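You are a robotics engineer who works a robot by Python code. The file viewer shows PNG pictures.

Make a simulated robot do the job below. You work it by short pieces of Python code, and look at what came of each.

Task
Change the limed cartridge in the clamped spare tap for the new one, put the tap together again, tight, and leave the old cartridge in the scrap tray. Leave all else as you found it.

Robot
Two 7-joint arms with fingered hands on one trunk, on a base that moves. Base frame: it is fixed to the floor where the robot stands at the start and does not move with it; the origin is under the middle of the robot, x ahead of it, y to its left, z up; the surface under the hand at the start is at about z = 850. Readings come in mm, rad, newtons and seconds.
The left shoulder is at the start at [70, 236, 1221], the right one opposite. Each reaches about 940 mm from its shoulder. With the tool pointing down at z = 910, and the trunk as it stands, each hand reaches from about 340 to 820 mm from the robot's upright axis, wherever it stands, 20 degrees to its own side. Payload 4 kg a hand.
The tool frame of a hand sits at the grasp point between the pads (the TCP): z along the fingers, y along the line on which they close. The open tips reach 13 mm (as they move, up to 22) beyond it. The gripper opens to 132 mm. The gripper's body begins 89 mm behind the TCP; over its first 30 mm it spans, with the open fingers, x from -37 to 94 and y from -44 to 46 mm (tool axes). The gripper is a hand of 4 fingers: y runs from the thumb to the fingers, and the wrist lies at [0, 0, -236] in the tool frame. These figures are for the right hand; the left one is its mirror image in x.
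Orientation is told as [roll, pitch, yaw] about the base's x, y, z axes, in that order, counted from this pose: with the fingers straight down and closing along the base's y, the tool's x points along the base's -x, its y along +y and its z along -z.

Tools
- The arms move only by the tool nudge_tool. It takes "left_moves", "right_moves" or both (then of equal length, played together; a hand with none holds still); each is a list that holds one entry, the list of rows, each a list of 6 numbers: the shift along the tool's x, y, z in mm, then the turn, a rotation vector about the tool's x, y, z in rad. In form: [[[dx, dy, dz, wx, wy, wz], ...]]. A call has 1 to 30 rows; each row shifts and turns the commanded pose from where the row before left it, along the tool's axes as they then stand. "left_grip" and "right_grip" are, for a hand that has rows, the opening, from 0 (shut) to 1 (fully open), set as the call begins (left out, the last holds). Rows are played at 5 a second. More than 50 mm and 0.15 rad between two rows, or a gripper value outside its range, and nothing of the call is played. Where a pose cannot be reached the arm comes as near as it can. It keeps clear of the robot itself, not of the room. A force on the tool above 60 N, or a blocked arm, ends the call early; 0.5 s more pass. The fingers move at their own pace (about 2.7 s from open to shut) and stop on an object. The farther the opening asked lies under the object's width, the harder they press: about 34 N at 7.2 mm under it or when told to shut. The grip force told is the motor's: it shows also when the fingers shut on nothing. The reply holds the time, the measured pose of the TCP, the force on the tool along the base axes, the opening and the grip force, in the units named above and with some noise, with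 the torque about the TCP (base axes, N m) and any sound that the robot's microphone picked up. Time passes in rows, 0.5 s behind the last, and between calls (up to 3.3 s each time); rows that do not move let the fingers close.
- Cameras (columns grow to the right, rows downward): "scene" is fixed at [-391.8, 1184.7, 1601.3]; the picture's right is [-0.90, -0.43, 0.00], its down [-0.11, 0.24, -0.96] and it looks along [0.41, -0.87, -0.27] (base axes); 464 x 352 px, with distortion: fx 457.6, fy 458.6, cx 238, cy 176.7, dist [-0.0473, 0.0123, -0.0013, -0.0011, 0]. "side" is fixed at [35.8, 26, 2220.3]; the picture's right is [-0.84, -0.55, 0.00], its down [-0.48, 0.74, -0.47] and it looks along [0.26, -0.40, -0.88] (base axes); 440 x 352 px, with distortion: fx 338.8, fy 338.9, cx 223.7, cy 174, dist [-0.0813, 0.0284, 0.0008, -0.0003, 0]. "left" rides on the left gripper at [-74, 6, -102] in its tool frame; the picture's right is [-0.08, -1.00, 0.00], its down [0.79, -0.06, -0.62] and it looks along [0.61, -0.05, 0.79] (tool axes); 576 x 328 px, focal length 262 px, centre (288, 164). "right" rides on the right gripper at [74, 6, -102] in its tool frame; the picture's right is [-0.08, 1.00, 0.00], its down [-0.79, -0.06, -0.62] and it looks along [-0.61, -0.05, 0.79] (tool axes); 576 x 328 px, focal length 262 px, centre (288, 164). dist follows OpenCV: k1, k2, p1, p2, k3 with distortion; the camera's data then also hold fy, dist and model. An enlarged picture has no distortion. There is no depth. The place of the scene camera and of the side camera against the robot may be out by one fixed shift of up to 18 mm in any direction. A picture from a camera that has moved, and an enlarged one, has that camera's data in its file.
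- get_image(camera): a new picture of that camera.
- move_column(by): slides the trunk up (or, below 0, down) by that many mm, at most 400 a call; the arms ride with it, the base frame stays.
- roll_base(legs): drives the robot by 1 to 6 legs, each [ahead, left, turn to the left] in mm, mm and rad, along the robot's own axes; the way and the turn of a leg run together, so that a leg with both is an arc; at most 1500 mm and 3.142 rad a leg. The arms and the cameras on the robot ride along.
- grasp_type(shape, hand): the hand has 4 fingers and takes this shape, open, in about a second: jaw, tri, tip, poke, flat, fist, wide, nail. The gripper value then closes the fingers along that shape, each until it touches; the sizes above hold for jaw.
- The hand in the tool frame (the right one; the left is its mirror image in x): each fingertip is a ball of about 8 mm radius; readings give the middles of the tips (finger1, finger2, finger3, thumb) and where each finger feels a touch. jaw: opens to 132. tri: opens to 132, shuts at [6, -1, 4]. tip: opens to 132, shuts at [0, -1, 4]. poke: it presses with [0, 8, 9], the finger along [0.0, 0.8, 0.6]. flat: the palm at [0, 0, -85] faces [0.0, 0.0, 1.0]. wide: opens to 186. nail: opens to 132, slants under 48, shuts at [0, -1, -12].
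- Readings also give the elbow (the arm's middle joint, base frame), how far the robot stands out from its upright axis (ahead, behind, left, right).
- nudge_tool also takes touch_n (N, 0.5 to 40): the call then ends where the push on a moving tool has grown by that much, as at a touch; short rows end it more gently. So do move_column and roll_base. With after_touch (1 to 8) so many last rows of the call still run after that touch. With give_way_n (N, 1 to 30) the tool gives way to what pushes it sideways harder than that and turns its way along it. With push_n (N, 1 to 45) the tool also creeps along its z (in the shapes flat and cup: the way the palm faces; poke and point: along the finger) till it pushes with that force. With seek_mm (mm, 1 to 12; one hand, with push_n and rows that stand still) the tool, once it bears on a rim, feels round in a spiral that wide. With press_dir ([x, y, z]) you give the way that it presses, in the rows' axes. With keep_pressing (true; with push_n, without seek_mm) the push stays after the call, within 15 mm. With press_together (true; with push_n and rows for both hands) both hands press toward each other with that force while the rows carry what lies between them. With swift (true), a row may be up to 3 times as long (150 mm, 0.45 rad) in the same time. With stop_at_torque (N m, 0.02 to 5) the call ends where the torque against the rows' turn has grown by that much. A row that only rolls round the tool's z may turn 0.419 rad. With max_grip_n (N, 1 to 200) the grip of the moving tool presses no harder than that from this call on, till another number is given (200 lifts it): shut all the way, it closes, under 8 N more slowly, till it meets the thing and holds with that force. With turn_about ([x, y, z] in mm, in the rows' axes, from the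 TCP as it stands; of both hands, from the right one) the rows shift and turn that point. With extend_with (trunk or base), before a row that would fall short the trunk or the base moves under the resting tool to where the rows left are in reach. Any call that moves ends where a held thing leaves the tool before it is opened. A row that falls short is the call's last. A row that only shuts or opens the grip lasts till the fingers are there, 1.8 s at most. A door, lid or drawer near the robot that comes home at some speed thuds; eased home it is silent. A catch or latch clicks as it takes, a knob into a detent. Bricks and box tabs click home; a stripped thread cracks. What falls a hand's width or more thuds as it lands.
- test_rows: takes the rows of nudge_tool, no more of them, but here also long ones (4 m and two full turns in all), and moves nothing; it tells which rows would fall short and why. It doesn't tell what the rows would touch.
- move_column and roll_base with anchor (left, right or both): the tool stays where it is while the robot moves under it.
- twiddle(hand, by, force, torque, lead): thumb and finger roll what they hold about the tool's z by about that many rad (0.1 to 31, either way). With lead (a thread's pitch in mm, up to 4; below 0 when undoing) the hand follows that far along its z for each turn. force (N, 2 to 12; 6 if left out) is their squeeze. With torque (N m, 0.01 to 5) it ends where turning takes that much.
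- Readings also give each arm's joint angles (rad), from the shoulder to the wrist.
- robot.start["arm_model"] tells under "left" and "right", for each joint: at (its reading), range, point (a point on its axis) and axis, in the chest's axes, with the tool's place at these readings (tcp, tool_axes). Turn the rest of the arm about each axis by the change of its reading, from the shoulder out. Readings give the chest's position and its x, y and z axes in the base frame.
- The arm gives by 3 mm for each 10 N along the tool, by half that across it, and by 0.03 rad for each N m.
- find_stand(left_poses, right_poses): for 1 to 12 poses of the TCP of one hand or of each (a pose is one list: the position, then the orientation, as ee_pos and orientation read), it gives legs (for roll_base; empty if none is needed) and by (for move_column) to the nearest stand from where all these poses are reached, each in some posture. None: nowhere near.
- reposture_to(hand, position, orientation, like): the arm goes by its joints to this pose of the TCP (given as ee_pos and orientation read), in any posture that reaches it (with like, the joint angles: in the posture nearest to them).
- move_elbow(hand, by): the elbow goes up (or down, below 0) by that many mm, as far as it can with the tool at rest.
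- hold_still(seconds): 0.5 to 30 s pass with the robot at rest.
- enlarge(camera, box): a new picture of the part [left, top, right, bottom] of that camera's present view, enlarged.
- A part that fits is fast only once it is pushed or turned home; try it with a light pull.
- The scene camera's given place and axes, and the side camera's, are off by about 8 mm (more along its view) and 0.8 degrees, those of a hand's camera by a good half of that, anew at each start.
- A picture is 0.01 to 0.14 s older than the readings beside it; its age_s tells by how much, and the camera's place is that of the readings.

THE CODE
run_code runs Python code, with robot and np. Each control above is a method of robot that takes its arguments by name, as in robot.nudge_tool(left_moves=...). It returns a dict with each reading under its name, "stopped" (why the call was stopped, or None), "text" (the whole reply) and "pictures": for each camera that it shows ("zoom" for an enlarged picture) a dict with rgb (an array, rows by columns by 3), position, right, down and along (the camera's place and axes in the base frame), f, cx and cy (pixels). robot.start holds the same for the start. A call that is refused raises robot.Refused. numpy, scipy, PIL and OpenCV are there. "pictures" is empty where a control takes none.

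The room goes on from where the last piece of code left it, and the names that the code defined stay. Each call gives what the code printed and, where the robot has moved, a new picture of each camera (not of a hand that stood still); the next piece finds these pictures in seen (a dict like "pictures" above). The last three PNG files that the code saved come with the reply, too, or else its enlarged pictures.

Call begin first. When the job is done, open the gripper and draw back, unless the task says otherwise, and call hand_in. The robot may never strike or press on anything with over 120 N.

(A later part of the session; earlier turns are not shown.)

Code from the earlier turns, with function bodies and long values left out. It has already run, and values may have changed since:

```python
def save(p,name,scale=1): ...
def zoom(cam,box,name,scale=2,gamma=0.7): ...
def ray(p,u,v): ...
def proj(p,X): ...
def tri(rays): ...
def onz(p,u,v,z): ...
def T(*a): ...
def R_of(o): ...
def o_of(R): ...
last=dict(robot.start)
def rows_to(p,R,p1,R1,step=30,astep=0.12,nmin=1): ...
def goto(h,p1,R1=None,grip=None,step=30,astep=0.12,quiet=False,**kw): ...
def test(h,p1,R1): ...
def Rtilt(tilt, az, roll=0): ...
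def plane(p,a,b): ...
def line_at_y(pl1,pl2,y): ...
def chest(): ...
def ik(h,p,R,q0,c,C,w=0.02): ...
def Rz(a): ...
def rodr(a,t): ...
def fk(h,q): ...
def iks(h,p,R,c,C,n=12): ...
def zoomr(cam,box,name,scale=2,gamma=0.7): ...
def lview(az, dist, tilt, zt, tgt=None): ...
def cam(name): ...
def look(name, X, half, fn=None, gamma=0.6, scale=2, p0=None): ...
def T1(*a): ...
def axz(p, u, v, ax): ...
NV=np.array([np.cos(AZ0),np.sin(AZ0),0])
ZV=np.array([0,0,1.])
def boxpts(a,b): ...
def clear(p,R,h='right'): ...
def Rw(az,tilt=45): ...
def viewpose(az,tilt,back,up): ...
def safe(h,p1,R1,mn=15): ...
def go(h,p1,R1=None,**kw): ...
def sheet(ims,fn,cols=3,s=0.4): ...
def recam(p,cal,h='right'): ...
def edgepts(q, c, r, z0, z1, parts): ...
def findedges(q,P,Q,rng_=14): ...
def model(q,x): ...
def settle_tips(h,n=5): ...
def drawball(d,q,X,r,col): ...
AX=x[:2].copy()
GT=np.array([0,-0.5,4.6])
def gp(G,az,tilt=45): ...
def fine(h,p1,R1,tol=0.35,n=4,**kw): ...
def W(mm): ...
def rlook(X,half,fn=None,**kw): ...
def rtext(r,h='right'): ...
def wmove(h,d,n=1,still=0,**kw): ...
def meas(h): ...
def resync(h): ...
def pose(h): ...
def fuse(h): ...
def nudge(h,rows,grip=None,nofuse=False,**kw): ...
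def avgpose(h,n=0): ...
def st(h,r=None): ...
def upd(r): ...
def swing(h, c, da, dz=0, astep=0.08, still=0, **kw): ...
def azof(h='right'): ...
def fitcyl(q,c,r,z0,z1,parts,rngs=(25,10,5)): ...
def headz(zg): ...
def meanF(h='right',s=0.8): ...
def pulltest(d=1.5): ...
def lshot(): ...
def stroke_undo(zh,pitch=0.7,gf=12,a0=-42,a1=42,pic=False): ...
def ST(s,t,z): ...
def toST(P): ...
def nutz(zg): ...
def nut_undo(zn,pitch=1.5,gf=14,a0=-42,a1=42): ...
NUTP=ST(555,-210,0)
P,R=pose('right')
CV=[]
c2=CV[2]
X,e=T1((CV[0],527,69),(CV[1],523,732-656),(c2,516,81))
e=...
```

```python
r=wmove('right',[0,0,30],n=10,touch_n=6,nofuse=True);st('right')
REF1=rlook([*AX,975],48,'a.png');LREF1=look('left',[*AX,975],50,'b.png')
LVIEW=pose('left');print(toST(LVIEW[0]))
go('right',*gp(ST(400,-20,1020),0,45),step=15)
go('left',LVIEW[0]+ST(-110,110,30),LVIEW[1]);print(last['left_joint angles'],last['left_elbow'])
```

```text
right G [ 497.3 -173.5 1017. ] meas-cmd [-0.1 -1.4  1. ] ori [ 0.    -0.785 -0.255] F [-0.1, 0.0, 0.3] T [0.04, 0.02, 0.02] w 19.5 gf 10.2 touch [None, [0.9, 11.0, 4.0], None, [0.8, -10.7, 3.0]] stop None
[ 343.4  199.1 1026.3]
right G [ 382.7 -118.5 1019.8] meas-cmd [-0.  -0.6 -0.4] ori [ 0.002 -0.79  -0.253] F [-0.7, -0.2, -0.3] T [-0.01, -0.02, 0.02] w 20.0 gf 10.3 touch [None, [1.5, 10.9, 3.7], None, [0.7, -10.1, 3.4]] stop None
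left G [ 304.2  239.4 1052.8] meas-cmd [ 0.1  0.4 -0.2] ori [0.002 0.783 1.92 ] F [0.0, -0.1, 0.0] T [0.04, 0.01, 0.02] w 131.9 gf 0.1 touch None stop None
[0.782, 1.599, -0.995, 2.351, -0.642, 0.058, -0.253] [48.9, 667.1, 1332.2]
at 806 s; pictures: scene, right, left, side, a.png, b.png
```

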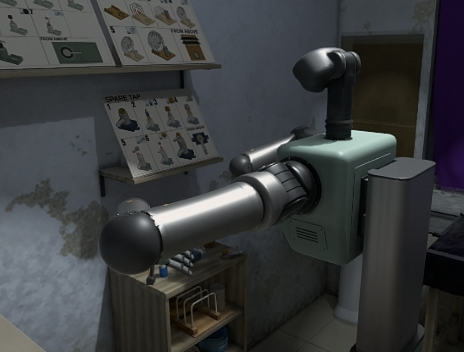

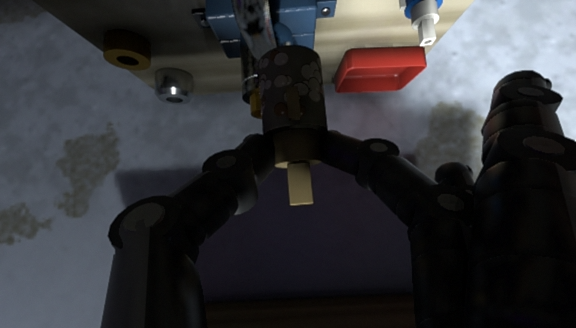

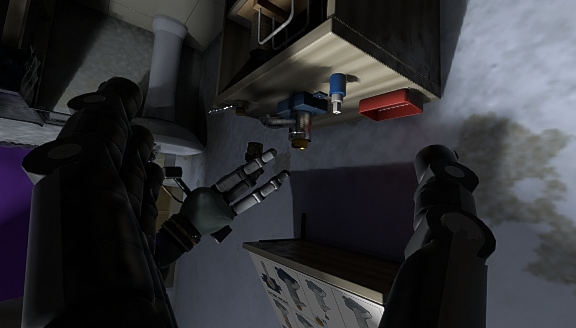

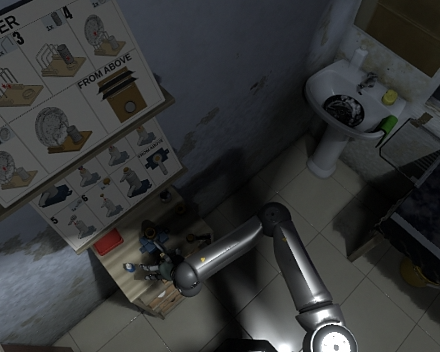

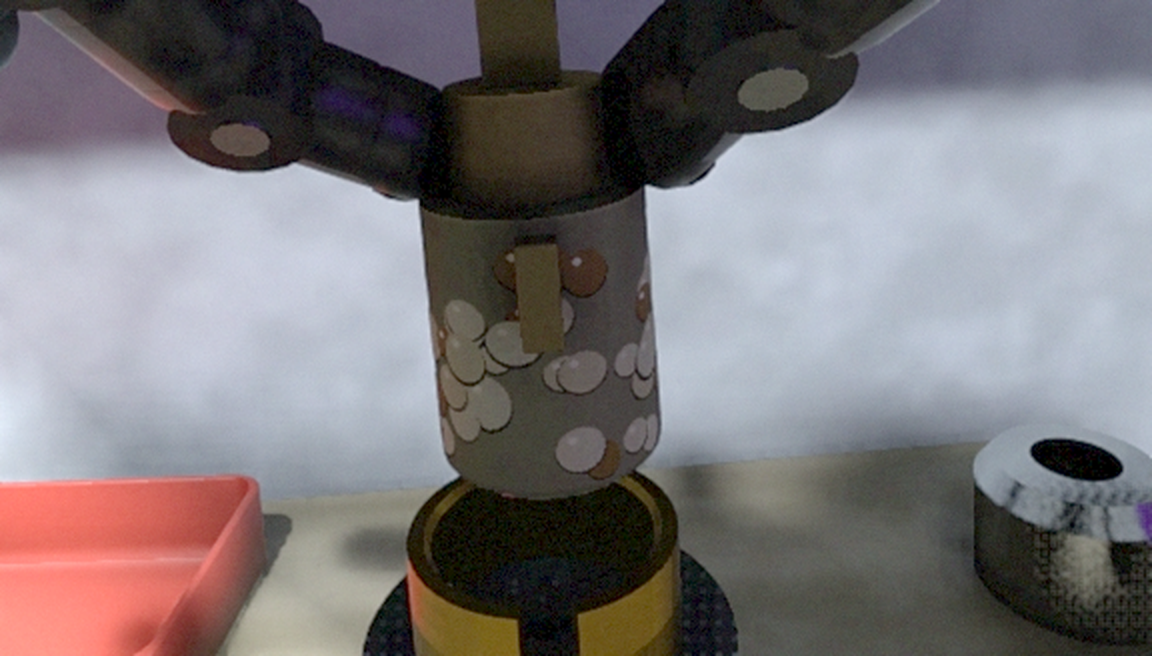

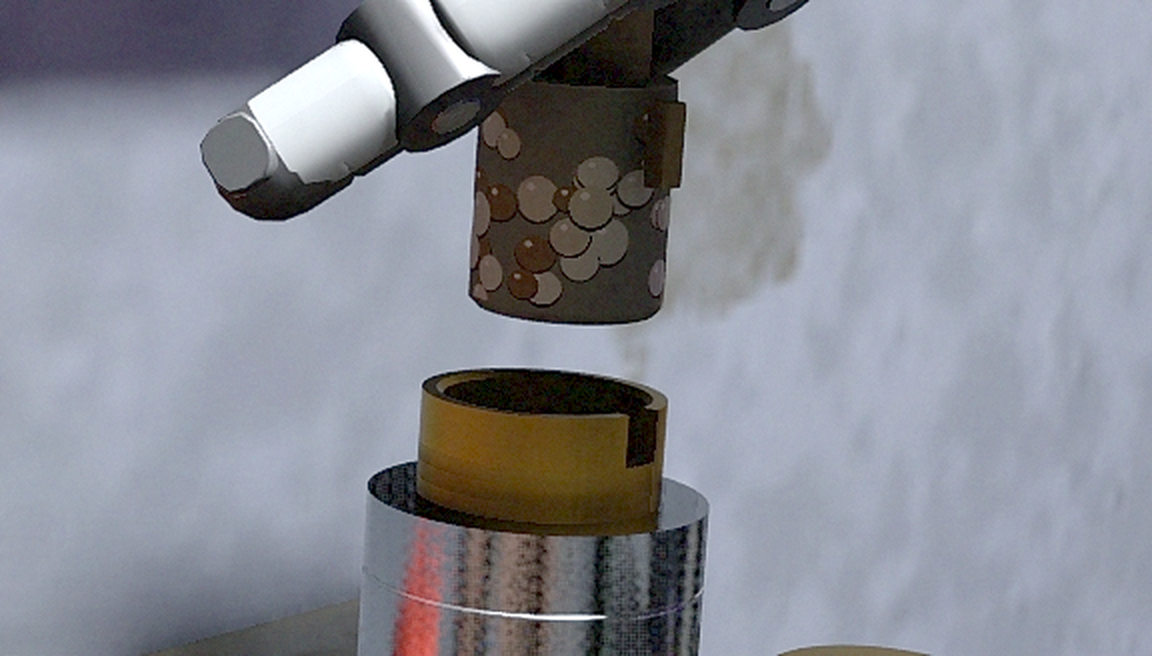

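```python
go('right',*gp(ST(390,70,1020),0,45),step=15);print(last['right_joint angles'])
r=upd(robot.roll_base(legs=[[110,0,0]]));resync('left');resync('right');print(r['stopped'],r['robot x, y, heading']);st('right')
TR1=rlook(ST(640,100,870),110,'a.png')
test('right',*gp(ST(640,100,900),0,48))
```

```text
right G [ 395.3  -28.3 1019.7] meas-cmd [ 0.2  0.5 -0.8] ori [ 0.    -0.787 -0.254] F [0.7, 0.0, 0.0] T [0.0, 0.01, -0.02] w 20.2 gf 9.5 touch [None, [1.6, 11.1, 4.5], None, [0.9, -11.0, 2.6]] stop None
[1.728, 0.152, -1.958, 1.85, -1.283, -0.731, 1.717]
None [-77.9, 95.8, -0.256]
right G [ 503.9  -54.9 1019.7] meas-cmd [0. 0. 0.] ori [ 0.    -0.787 -0.252] F [0.9, -0.6, -1.0] T [0.0, 0.01, -0.01] w 20.2 gf 9.8 touch [None, [1.0, 11.2, 3.7], None, [1.2, -11.1, 3.2]] stop None
every row is in reach
right fingertips at the last pose, as now bent (base frame): [[648.0, 28.0, 885.0], [648.0, -46.0, 900.0], [678.0, 10.0, 917.0], [639.0, -78.0, 900.0]]
at 809 s; pictures: scene, right, left, side, a.png
```

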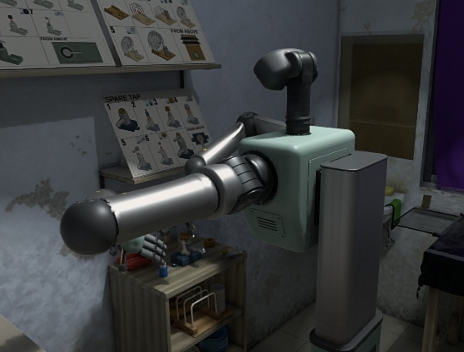

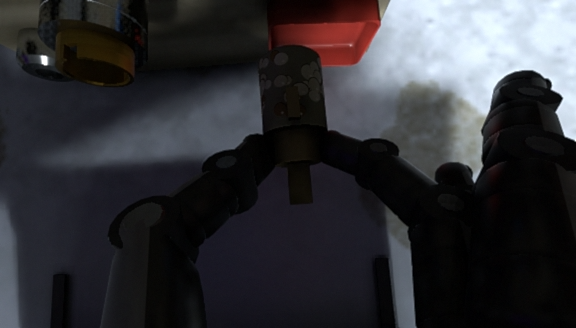

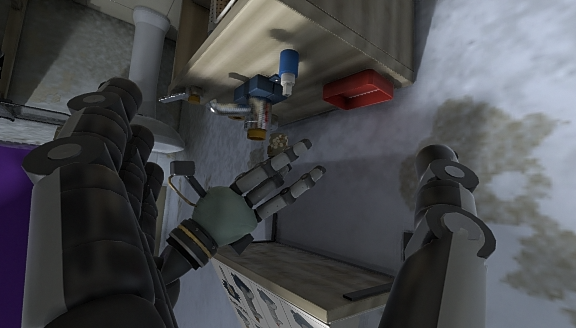

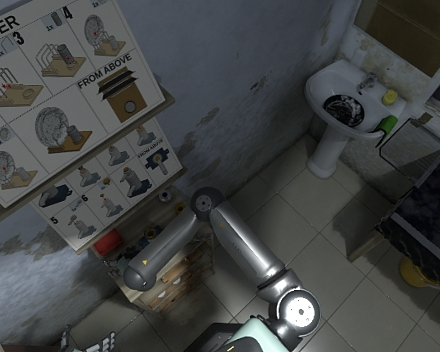

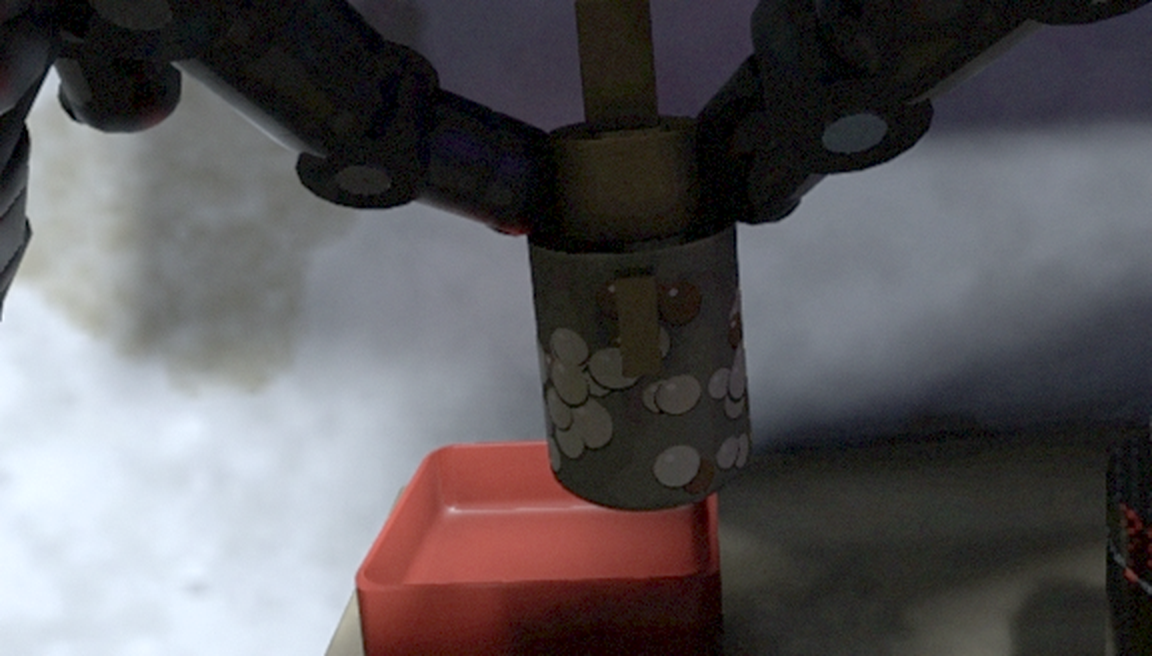

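```python
X,e=T1((TR1,716,576),(CV[0],287,406));print('front right',toST(X),e)
for uv in[(358,580),(716,576),(435,447)]:print(toST(onz(TR1,*uv,X[2])))
for uv in[(287,406),(200,160),(0,275),(0,300)]:print(toST(onz(CV[0],*uv,X[2])))
print(toST(onz(TR1,452,511,853)),toST(onz(CV[0],197,240,853)))
r=upd(robot.move_column(by=-50,anchor='both'));resync('left');resync('right');print(r['stopped'],r['chest position'],r['right_joint angles'])
test('right',*gp(ST(640,112,898),-17,45))
```

```text
front right [603.6  50.2 880.8] [0.9 0.9]
[615.  155.6 880.8]
[605.1  50.2 880.8]
[692.4 148.9 880.8]
[602.3  49.4 880.8]
[687.2 138.6 880.8]
[616.6 145.1 880.8]
[608.1 136.4 880.8]
[693.7 144.7 853. ] [689.3 144.3 853. ]
None [-76.4, 99.6, 1281.2] [1.81, 0.175, -1.887, 1.894, -1.358, -0.642, 1.74]
every row is in reach
right fingertips at the last pose, as now bent (base frame): [[676.0, 35.0, 884.0], [656.0, -36.0, 897.0], [701.0, 8.0, 914.0], [637.0, -65.0, 898.0]]
at 811 s; pictures: scene, side
```

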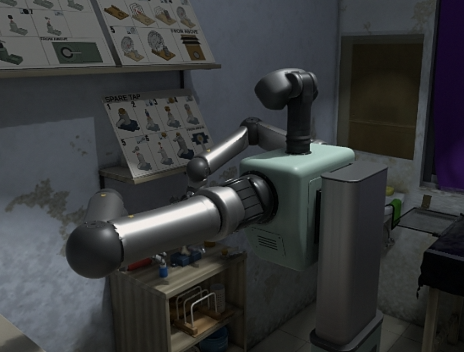

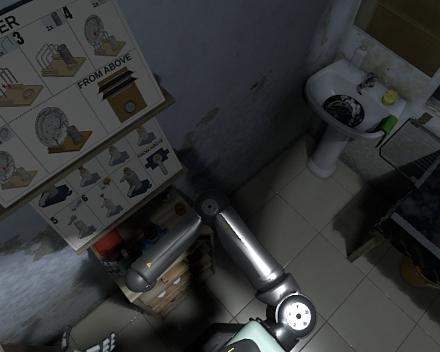

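```python
def armclear(h='right'):
    c,C=chest();_,_,pts=fk(h,last[h+'_joint angles']);P=pts@C.T+c
    Q=np.array([P[3]+(P[5]-P[3])*f for f in np.linspace(0,1,20)]);s=Q@NV;z=Q[:,2]
    return round(float(np.min(np.hypot(np.maximum(0,503+np.maximum(0,z-1230)*0.4-s),np.maximum(0,1204-z)))),1)
for G,az in[(ST(540,105,985),-10),(ST(580,112,945),-17),(ST(620,112,940),-17),(ST(648,112,938),-17)]:
    r=go('right',*gp(G,az,45),step=12,astep=0.06,touch_n=5);print(armclear(),last['right_joint angles'])
    if r['stopped'] or armclear()<70:break
L=look('left',ST(620,100,900),110,'a.png');q=rlook(ST(648,110,890),70,'b.png')
```

```text
right G [548.9 -32.  984. ] meas-cmd [-0.3 -0.3 -0.9] ori [-0.001 -0.781 -0.416] F [0.0, -0.6, -1.4] T [-0.02, 0.02, 0.02] w 20.2 gf 9.7 touch [None, [1.3, 10.8, 4.0], None, [-0.2, -11.2, 3.0]] stop None
141.4 [1.796, -0.061, -2.014, 1.564, -1.299, -0.538, 1.826]
right G [589.7 -35.  945.5] meas-cmd [ 0.1 -0.5  0.8] ori [-0.002 -0.783 -0.546] F [0.3, 0.4, -0.6] T [0.04, -0.02, -0.01] w 20.2 gf 9.7 touch [None, [1.0, 11.1, 3.4], None, [0.8, -11.2, 3.0]] stop None
119.5 [1.691, -0.188, -2.075, 1.243, -1.255, -0.496, 1.782]
right G [628.5 -44.7 939.6] meas-cmd [ 0.1 -0.2 -1. ] ori [-0.001 -0.783 -0.544] F [1.0, 0.2, -0.8] T [0.03, 0.0, 0.0] w 20.2 gf 9.8 touch [None, [1.3, 10.5, 4.5], None, [1.2, -11.0, 1.9]] stop None
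95.3 [1.653, -0.22, -2.103, 1.051, -1.157, -0.45, 1.625]
right G [655.7 -51.7 938.2] meas-cmd [ 0.3 -0.6  0.7] ori [ 0.    -0.784 -0.546] F [-0.7, -0.1, -0.9] T [0.0, 0.01, 0.0] w 20.8 gf 9.6 touch [None, [1.0, 10.2, 3.3], None, [0.8, -11.4, 1.8]] stop None
80.8 [1.604, -0.239, -2.082, 0.892, -1.107, -0.442, 1.487]
at 821 s; pictures: scene, right, side, a.png, b.png
```

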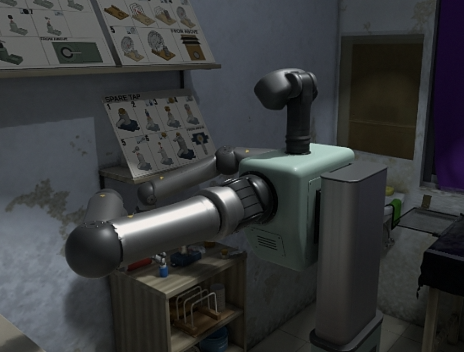

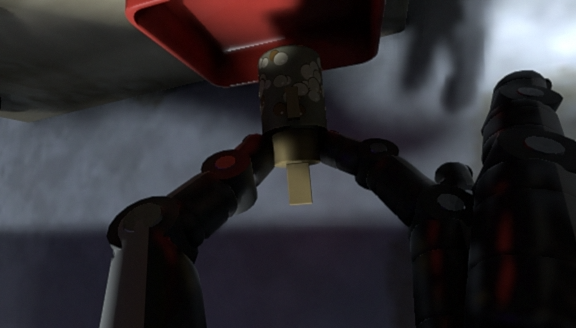

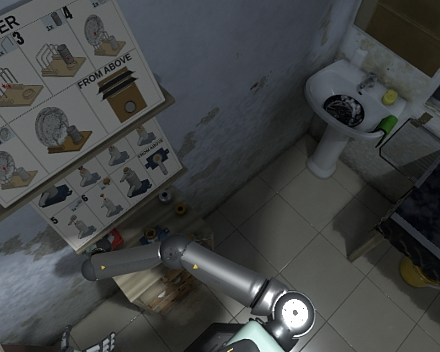

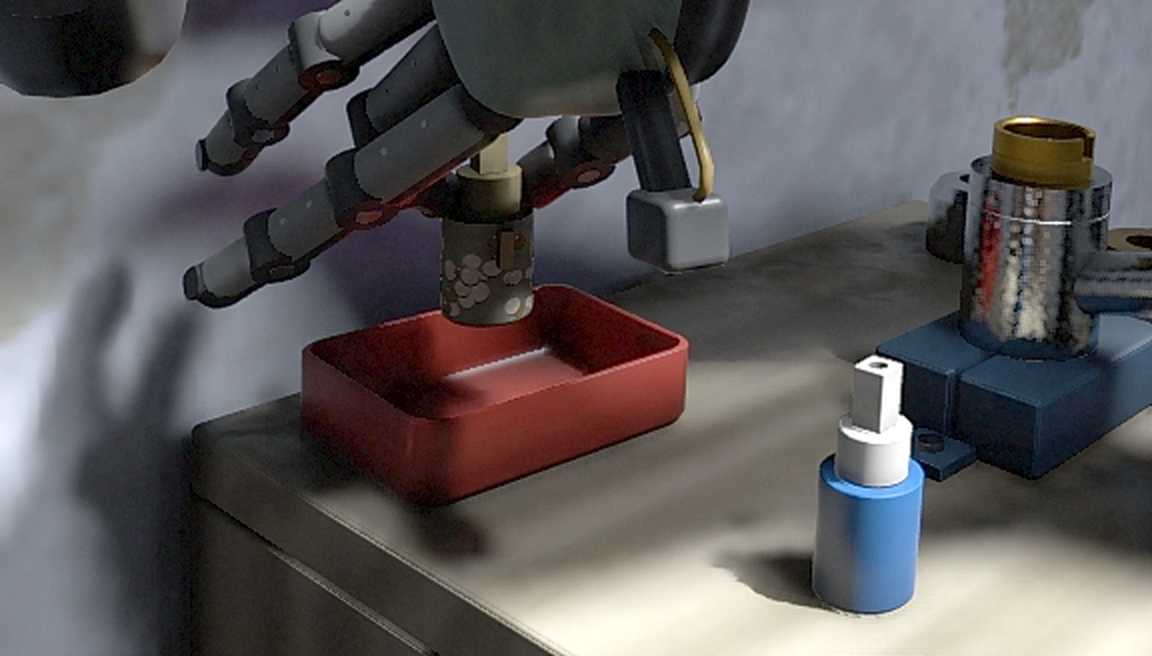

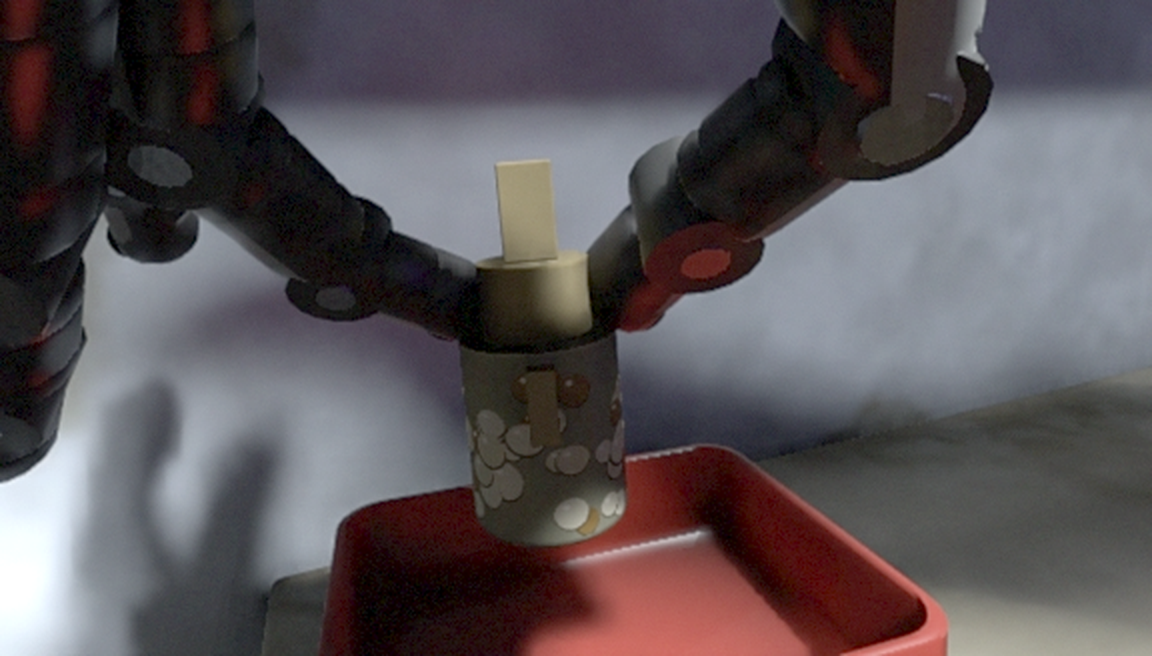

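```python
r=go('right',*gp(ST(648,112,910),-17,45),step=7,touch_n=3)
if not r['stopped']:
    r=wmove('right',[0,0,-15],n=15,touch_n=2);st('right')
nudge('right',[[0]*6]*3,grip=W(44))
q=rlook(ST(648,110,890),70,'b.png')
go('right',*gp(ST(625,119,942),-17,45),step=8,touch_n=4)
go('right',*gp(ST(540,120,975),-10,45),step=15)
L=look('left',ST(620,100,900),110,'a.png')
```

```text
right G [655.7 -51.9 909.9] meas-cmd [ 0.3 -1.3 -0.5] ori [ 0.    -0.784 -0.546] F [-0.4, 0.2, -1.0] T [-0.01, -0.05, -0.01] w 19.1 gf 10.2 touch [None, [0.9, 10.4, 4.5], None, [0.8, -10.8, 2.5]] stop None
right G [656.2 -51.4 897.7] meas-cmd [0. 0. 0.] ori [ 0.001 -0.784 -0.546] F [-0.1, 0.3, 0.8] T [-0.02, 0.03, -0.02] w 18.1 gf 11.2 touch [None, [0.5, 10.9, 5.7], None, [1.3, -11.6, 2.3]] stop stopped in row 15 (right hand): the force on the tool changed by as much as was asked; the commanded pose now lies on the row's line, as far along as the tool got
right G [634.8 -39.5 941.7] meas-cmd [-0.2 -0.4 -0.3] ori [ 0.    -0.784 -0.546] F [-0.4, -0.7, 0.7] T [0.02, 0.01, 0.01] w 45.0 gf 0.0 touch None stop None
right G [553.2 -17.5 975.3] meas-cmd [ 0.4 -0.6  0.4] ori [ 0.005 -0.79  -0.436] F [-0.7, -0.4, 0.0] T [0.02, -0.02, 0.0] w 45.0 gf 0.0 touch None stop None
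at 833 s; pictures: scene, right, side, b.png, a.png
```

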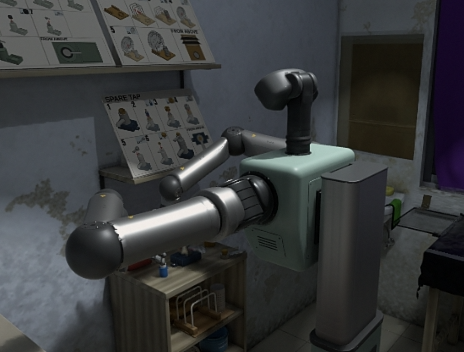

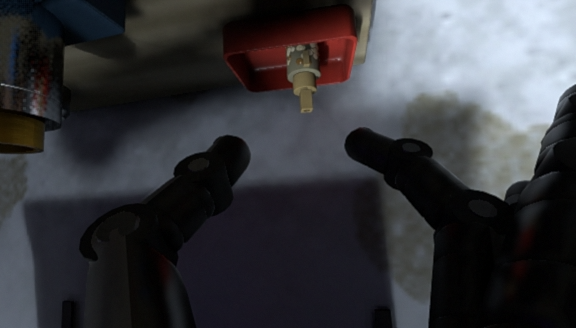

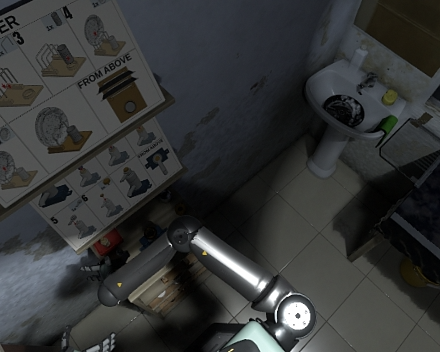

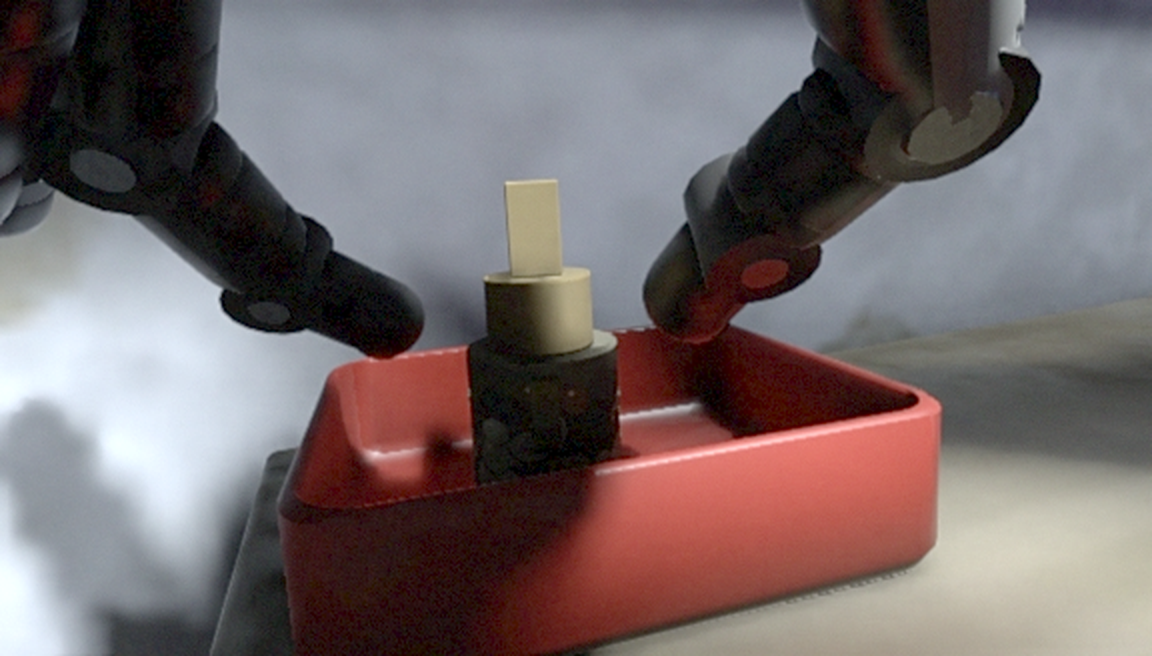

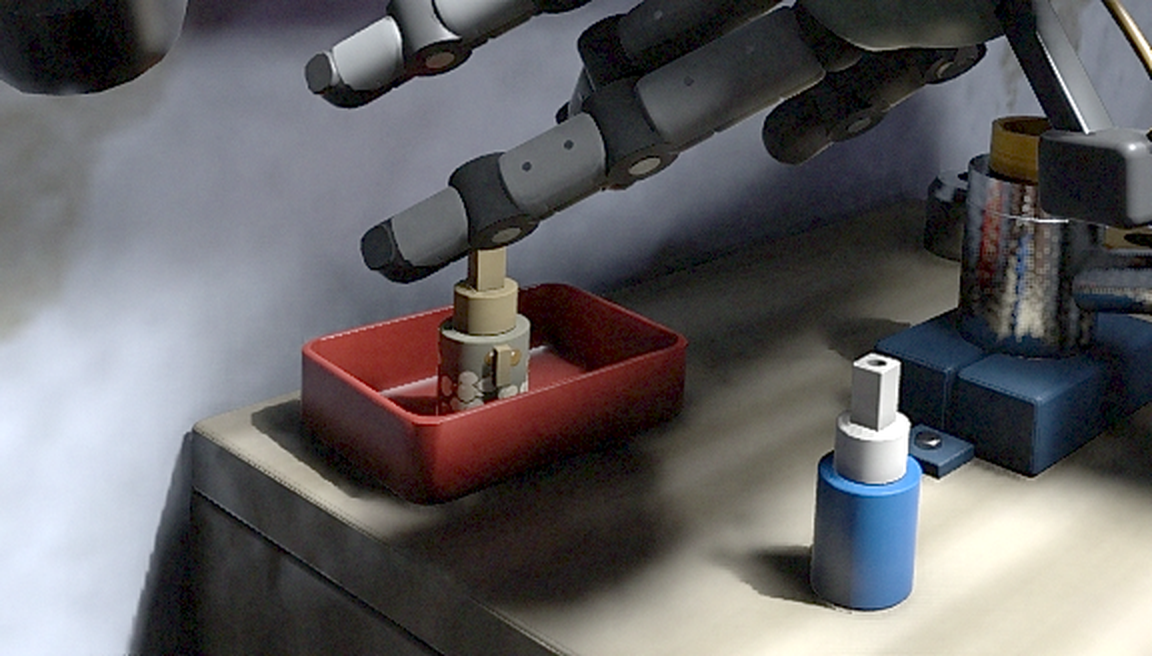

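```python
r=upd(robot.move_column(by=55));r=upd(robot.roll_base(legs=[[-110,0,0]]));resync('left');resync('right');print(r['stopped'],r['robot x, y, heading'],r['chest position']);st('right')
NC=ST(484,92,0)
NW=[]
for az in(0,25,48):
    d=Rz(np.radians(az))@NV
    go('right',*gp(NC+ZV*955-25*d,az,40),quiet=True,step=20);go('right',*gp(NC+ZV*955-25*d,az,40),quiet=True)
    NW.append(rlook(NC+ZV*897,40))
for p,n in zip(NW,'abc'):p['im'].save(n+'.png')
```

```text
None [-189.0, 127.3, -0.253] [-182.9, 127.9, 1337.5]
right G [ 445.6   11.2 1031.3] meas-cmd [0. 0. 0.] ori [ 0.004 -0.789 -0.436] F [-0.3, 0.5, 0.7] T [-0.03, 0.02, -0.01] w 45.0 gf 0.0 touch None stop None
at 843 s; pictures: scene, right, left, side, a.png, b.png, c.png
```

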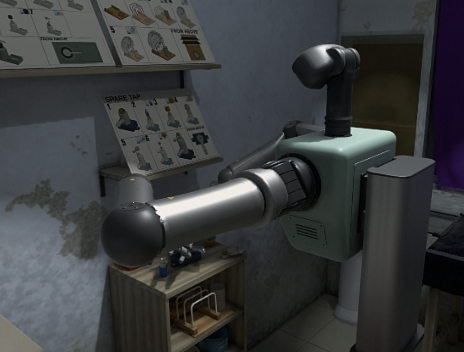

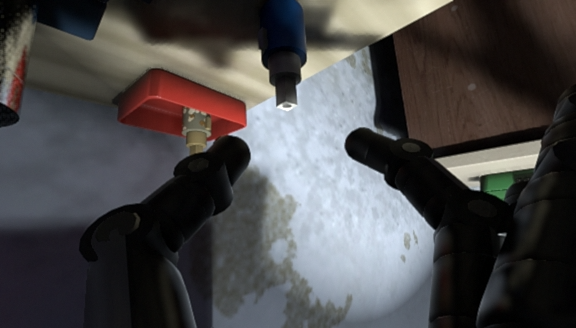

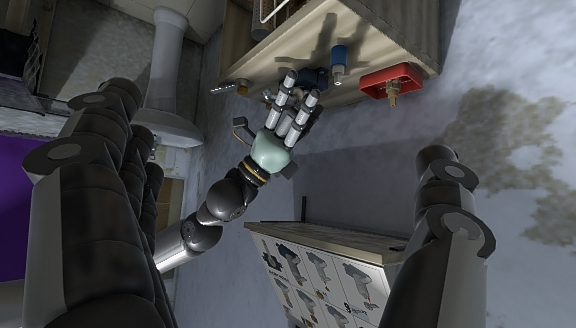

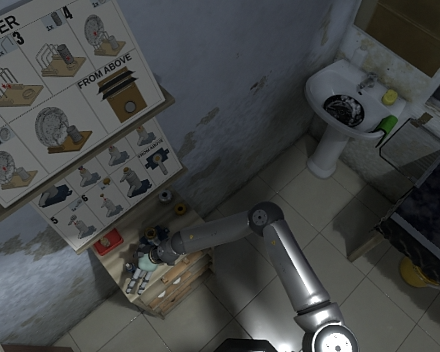

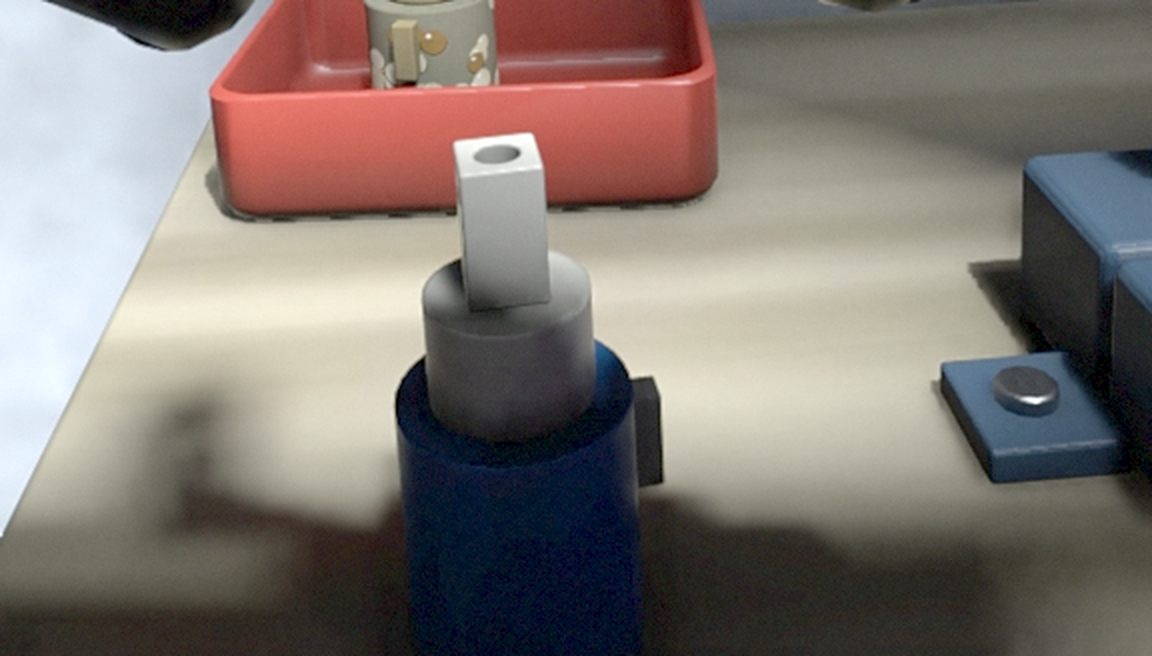

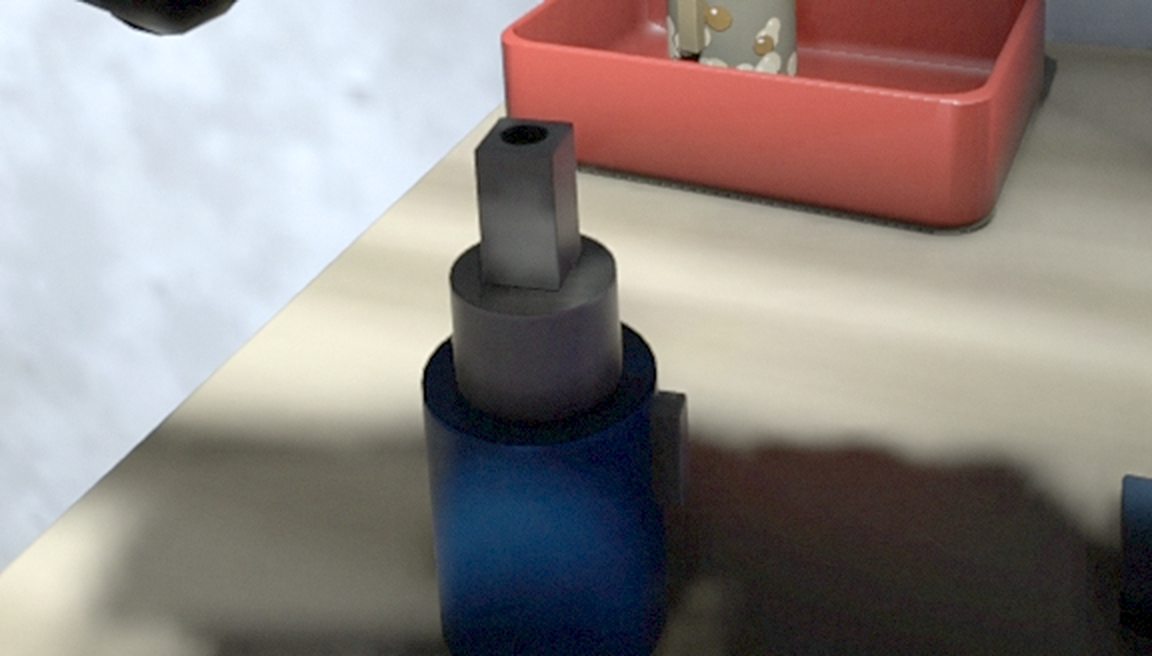

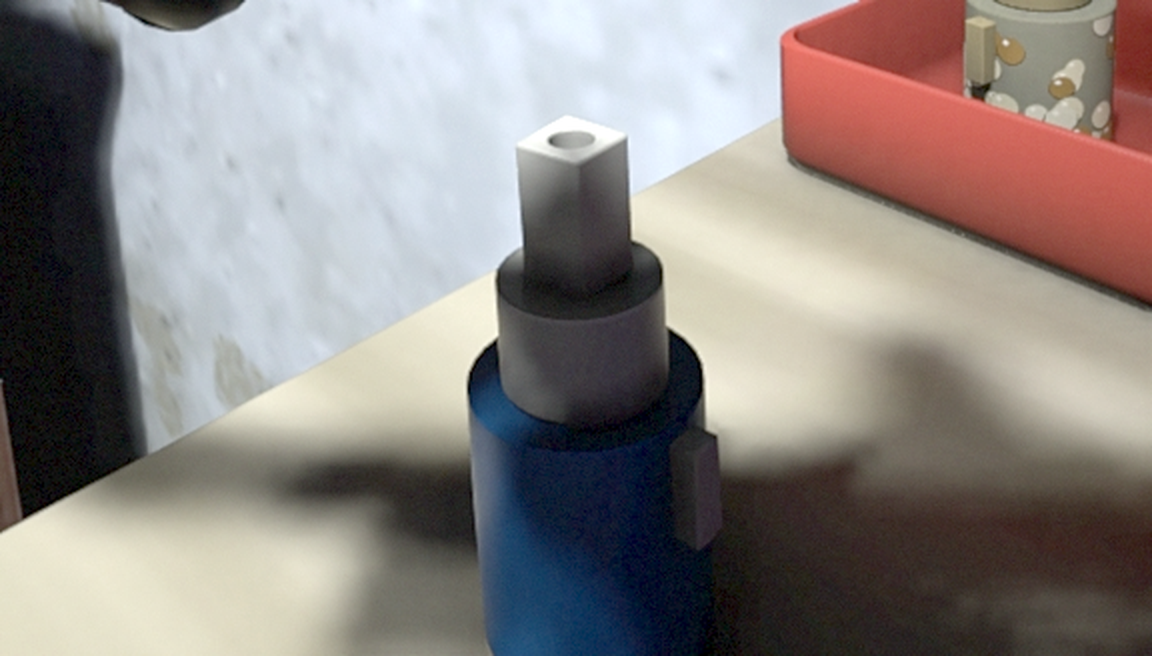

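```python
X,e=T1((NW[0],497,154),(NW[1],524,134),(NW[2],571,139));print(toST(X),e);NCX=X.copy()
cs={}
for nm,o in dict(FL=[(461,176),(476,151),(517,147)],FR=[(544,170),(555,153),(578,163)],BR=[(534,133),(572,123),(628,135)],BL=[(453,141),(499,119),(568,116)]).items():
    Y,e=T1(*[(NW[i],*o[i]) for i in range(3)]);cs[nm]=toST(Y-X);print(nm,cs[nm],e)
d=cs['FR']+cs['BR']-cs['FL']-cs['BL'];d2=cs['BR']+cs['BL']-cs['FR']-cs['FL']
print(np.degrees(np.arctan2(d[1],d[0])),np.degrees(np.arctan2(d2[1],d2[0]))-90)
print([axz(NW[i],*uv,X[:2]) for i,uv in[(0,(422,300)),(0,(591,285)),(0,(395,410)),(0,(634,395)),(2,(496,282)),(2,(662,275)),(2,(468,390)),(2,(704,378))]])
```

```text
[493.7  95.4 917.6] [0.2 0.6 0.4]
FL [-5.   4.2 -0.5] [0.2 0.5 0.5]
FR [-4.3 -5.6  0. ] [0.5 0.7 0.2]
BR [ 5.1 -4.6  0.1] [0.3 0.7 0.5]
BL [ 4.9  5.5 -0.4] [0.2 0.4 0.3]
-87.41049815275908 -83.20405598398105
[(10.05, 899.08), (-10.99, 899.55), (14.32, 884.58), (-15.91, 884.34), (9.9, 898.75), (-10.76, 898.8), (14.17, 884.32), (-15.71, 884.78)]
at 843 s; pictures: none, as the robot has not moved
```

```python
NCA=NCX[:2]
go('right',*gp([*NCA,935],35,45),quiet=True,grip=W(42))
go('right',*gp([*NCA,894],35,45),step=8,touch_n=4);go('right',*gp([*NCA,894],35,45))
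q0=rlook([*NCA,890],40)
r=nudge('right',[[0]*6]*6,grip=W(8),max_grip_n=16);st('right')
wmove('right',[0,0,5],n=2)
q1=rlook([*NCA,890],40)
r=swing('right',NCA,np.radians(-70),astep=0.07,touch_n=5);st('right');print(last['right_joint angles'],azof())
q2=rlook([*NCA,890],40)
sheet([q0['im'],q1['im'],q2['im']],'a.png',2,0.6)
```

```text
right G [502.  -29.5 894. ] meas-cmd [ 0.2 -0.1  0. ] ori [ 0.    -0.786  0.36 ] F [-0.3, -0.5, -0.2] T [-0.01, 0.01, 0.02] w 41.7 gf 0.1 touch None stop None
right G [502.  -29.5 894. ] meas-cmd [ 0.3 -0.1  0. ] ori [ 0.    -0.786  0.36 ] F [0.3, 0.1, -0.9] T [-0.01, 0.0, 0.01] w 41.7 gf 0.0 touch None stop None
right G [502.  -29.5 894. ] meas-cmd [ 0.3 -0.2 -0.1] ori [ 0.    -0.786  0.36 ] F [0.0, 0.2, -0.5] T [0.01, 0.03, 0.02] w 16.7 gf 16.4 touch [None, [1.4, 10.6, 5.5], None, [-0.7, -11.1, 4.2]] stop None
right G [501.5 -29.8 899.1] meas-cmd [-0.5 -0.4  0.2] ori [ 0.003 -0.787 -0.864] F [1.1, -0.3, -0.7] T [-0.01, 0.01, -0.04] w 16.6 gf 16.6 touch [None, [0.5, 11.2, 6.3], None, [-0.3, -10.8, 4.0]] stop None
[1.175, -0.288, -1.506, 0.56, -1.056, -1.114, 1.21] -34.986794904808576
at 853 s; pictures: scene, right, side, a.png
```

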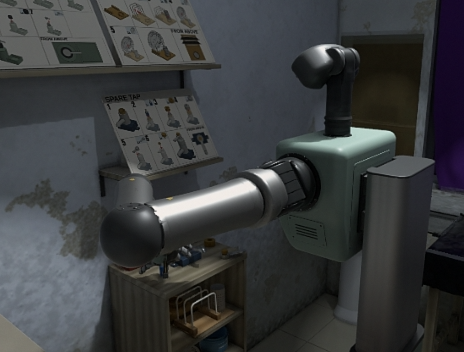

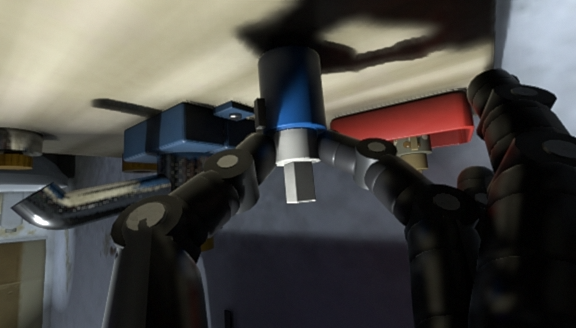

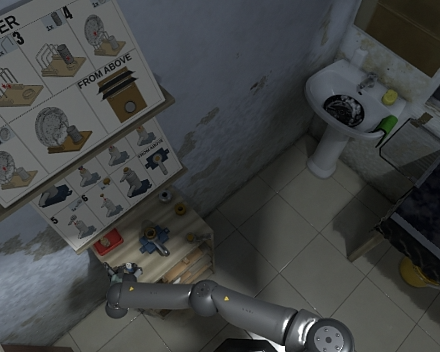

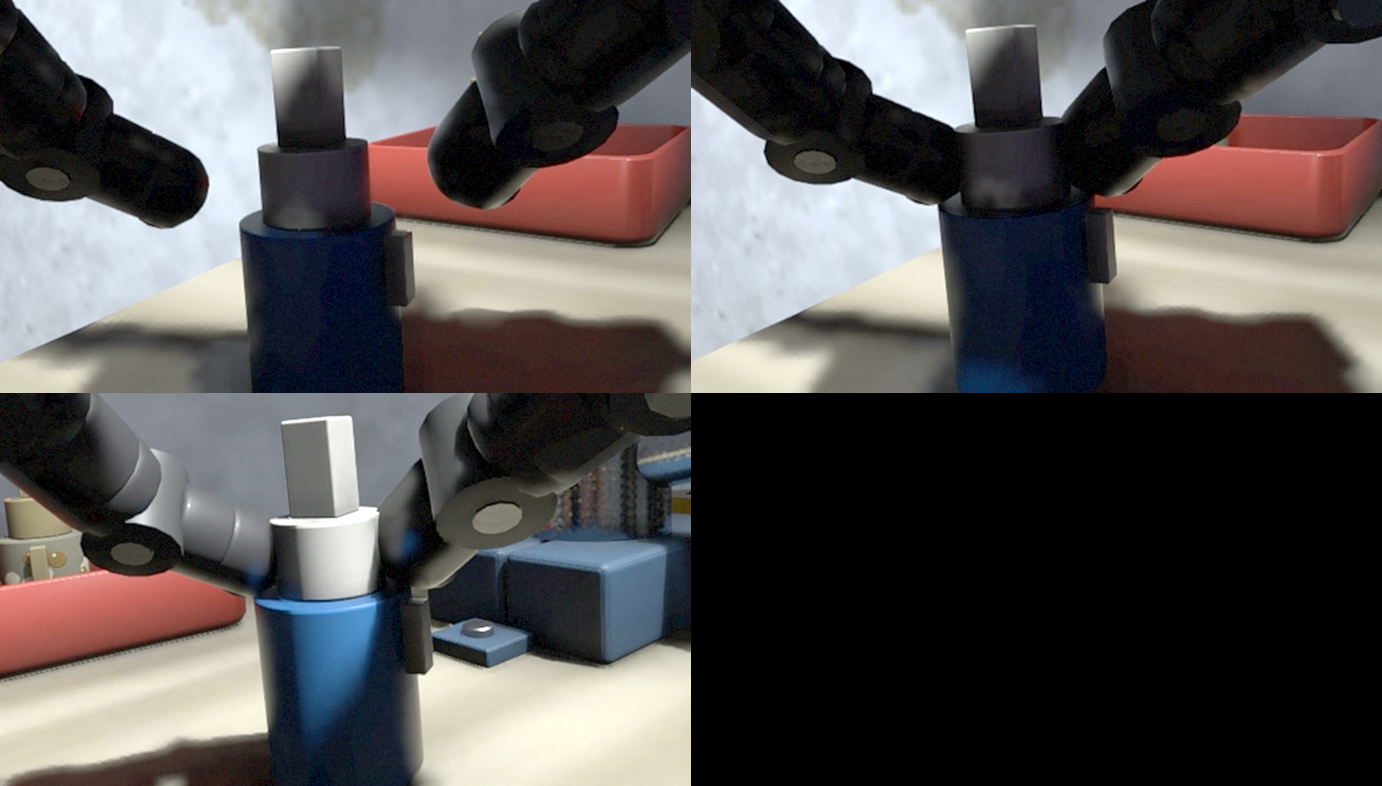

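```python
r=wmove('right',[0,0,-8],n=8,touch_n=2);st('right')
nudge('right',[[0]*6]*3,grip=W(42))
wmove('right',[0,0,40],n=4,touch_n=4)
NW=[]
for az in(-10,45,20):
    d=Rz(np.radians(az))@NV
    go('right',*gp(np.array([*NCA,950])-15*d,az,38),quiet=True,step=20);go('right',*gp(np.array([*NCA,950])-15*d,az,38),quiet=True)
    NW.append(rlook([*NCA,893],34,gamma=0.5))
for p,n in zip(NW,'abc'):p['im'].save(n+'.png')
```

```text
right G [501.1 -29.3 894.2] meas-cmd [0. 0. 0.] ori [ 0.001 -0.788 -0.865] F [0.7, 0.0, 0.6] T [-0.03, -0.03, 0.0] w 16.6 gf 15.9 touch [None, [0.4, 10.6, 5.8], None, [-0.1, -10.9, 4.0]] stop stopped in row 8 (right hand): the force on the tool changed by as much as was asked; the commanded pose now lies on the row's line, as far along as the tool got
at 865 s; pictures: scene, right, side, a.png, b.png, c.png
```

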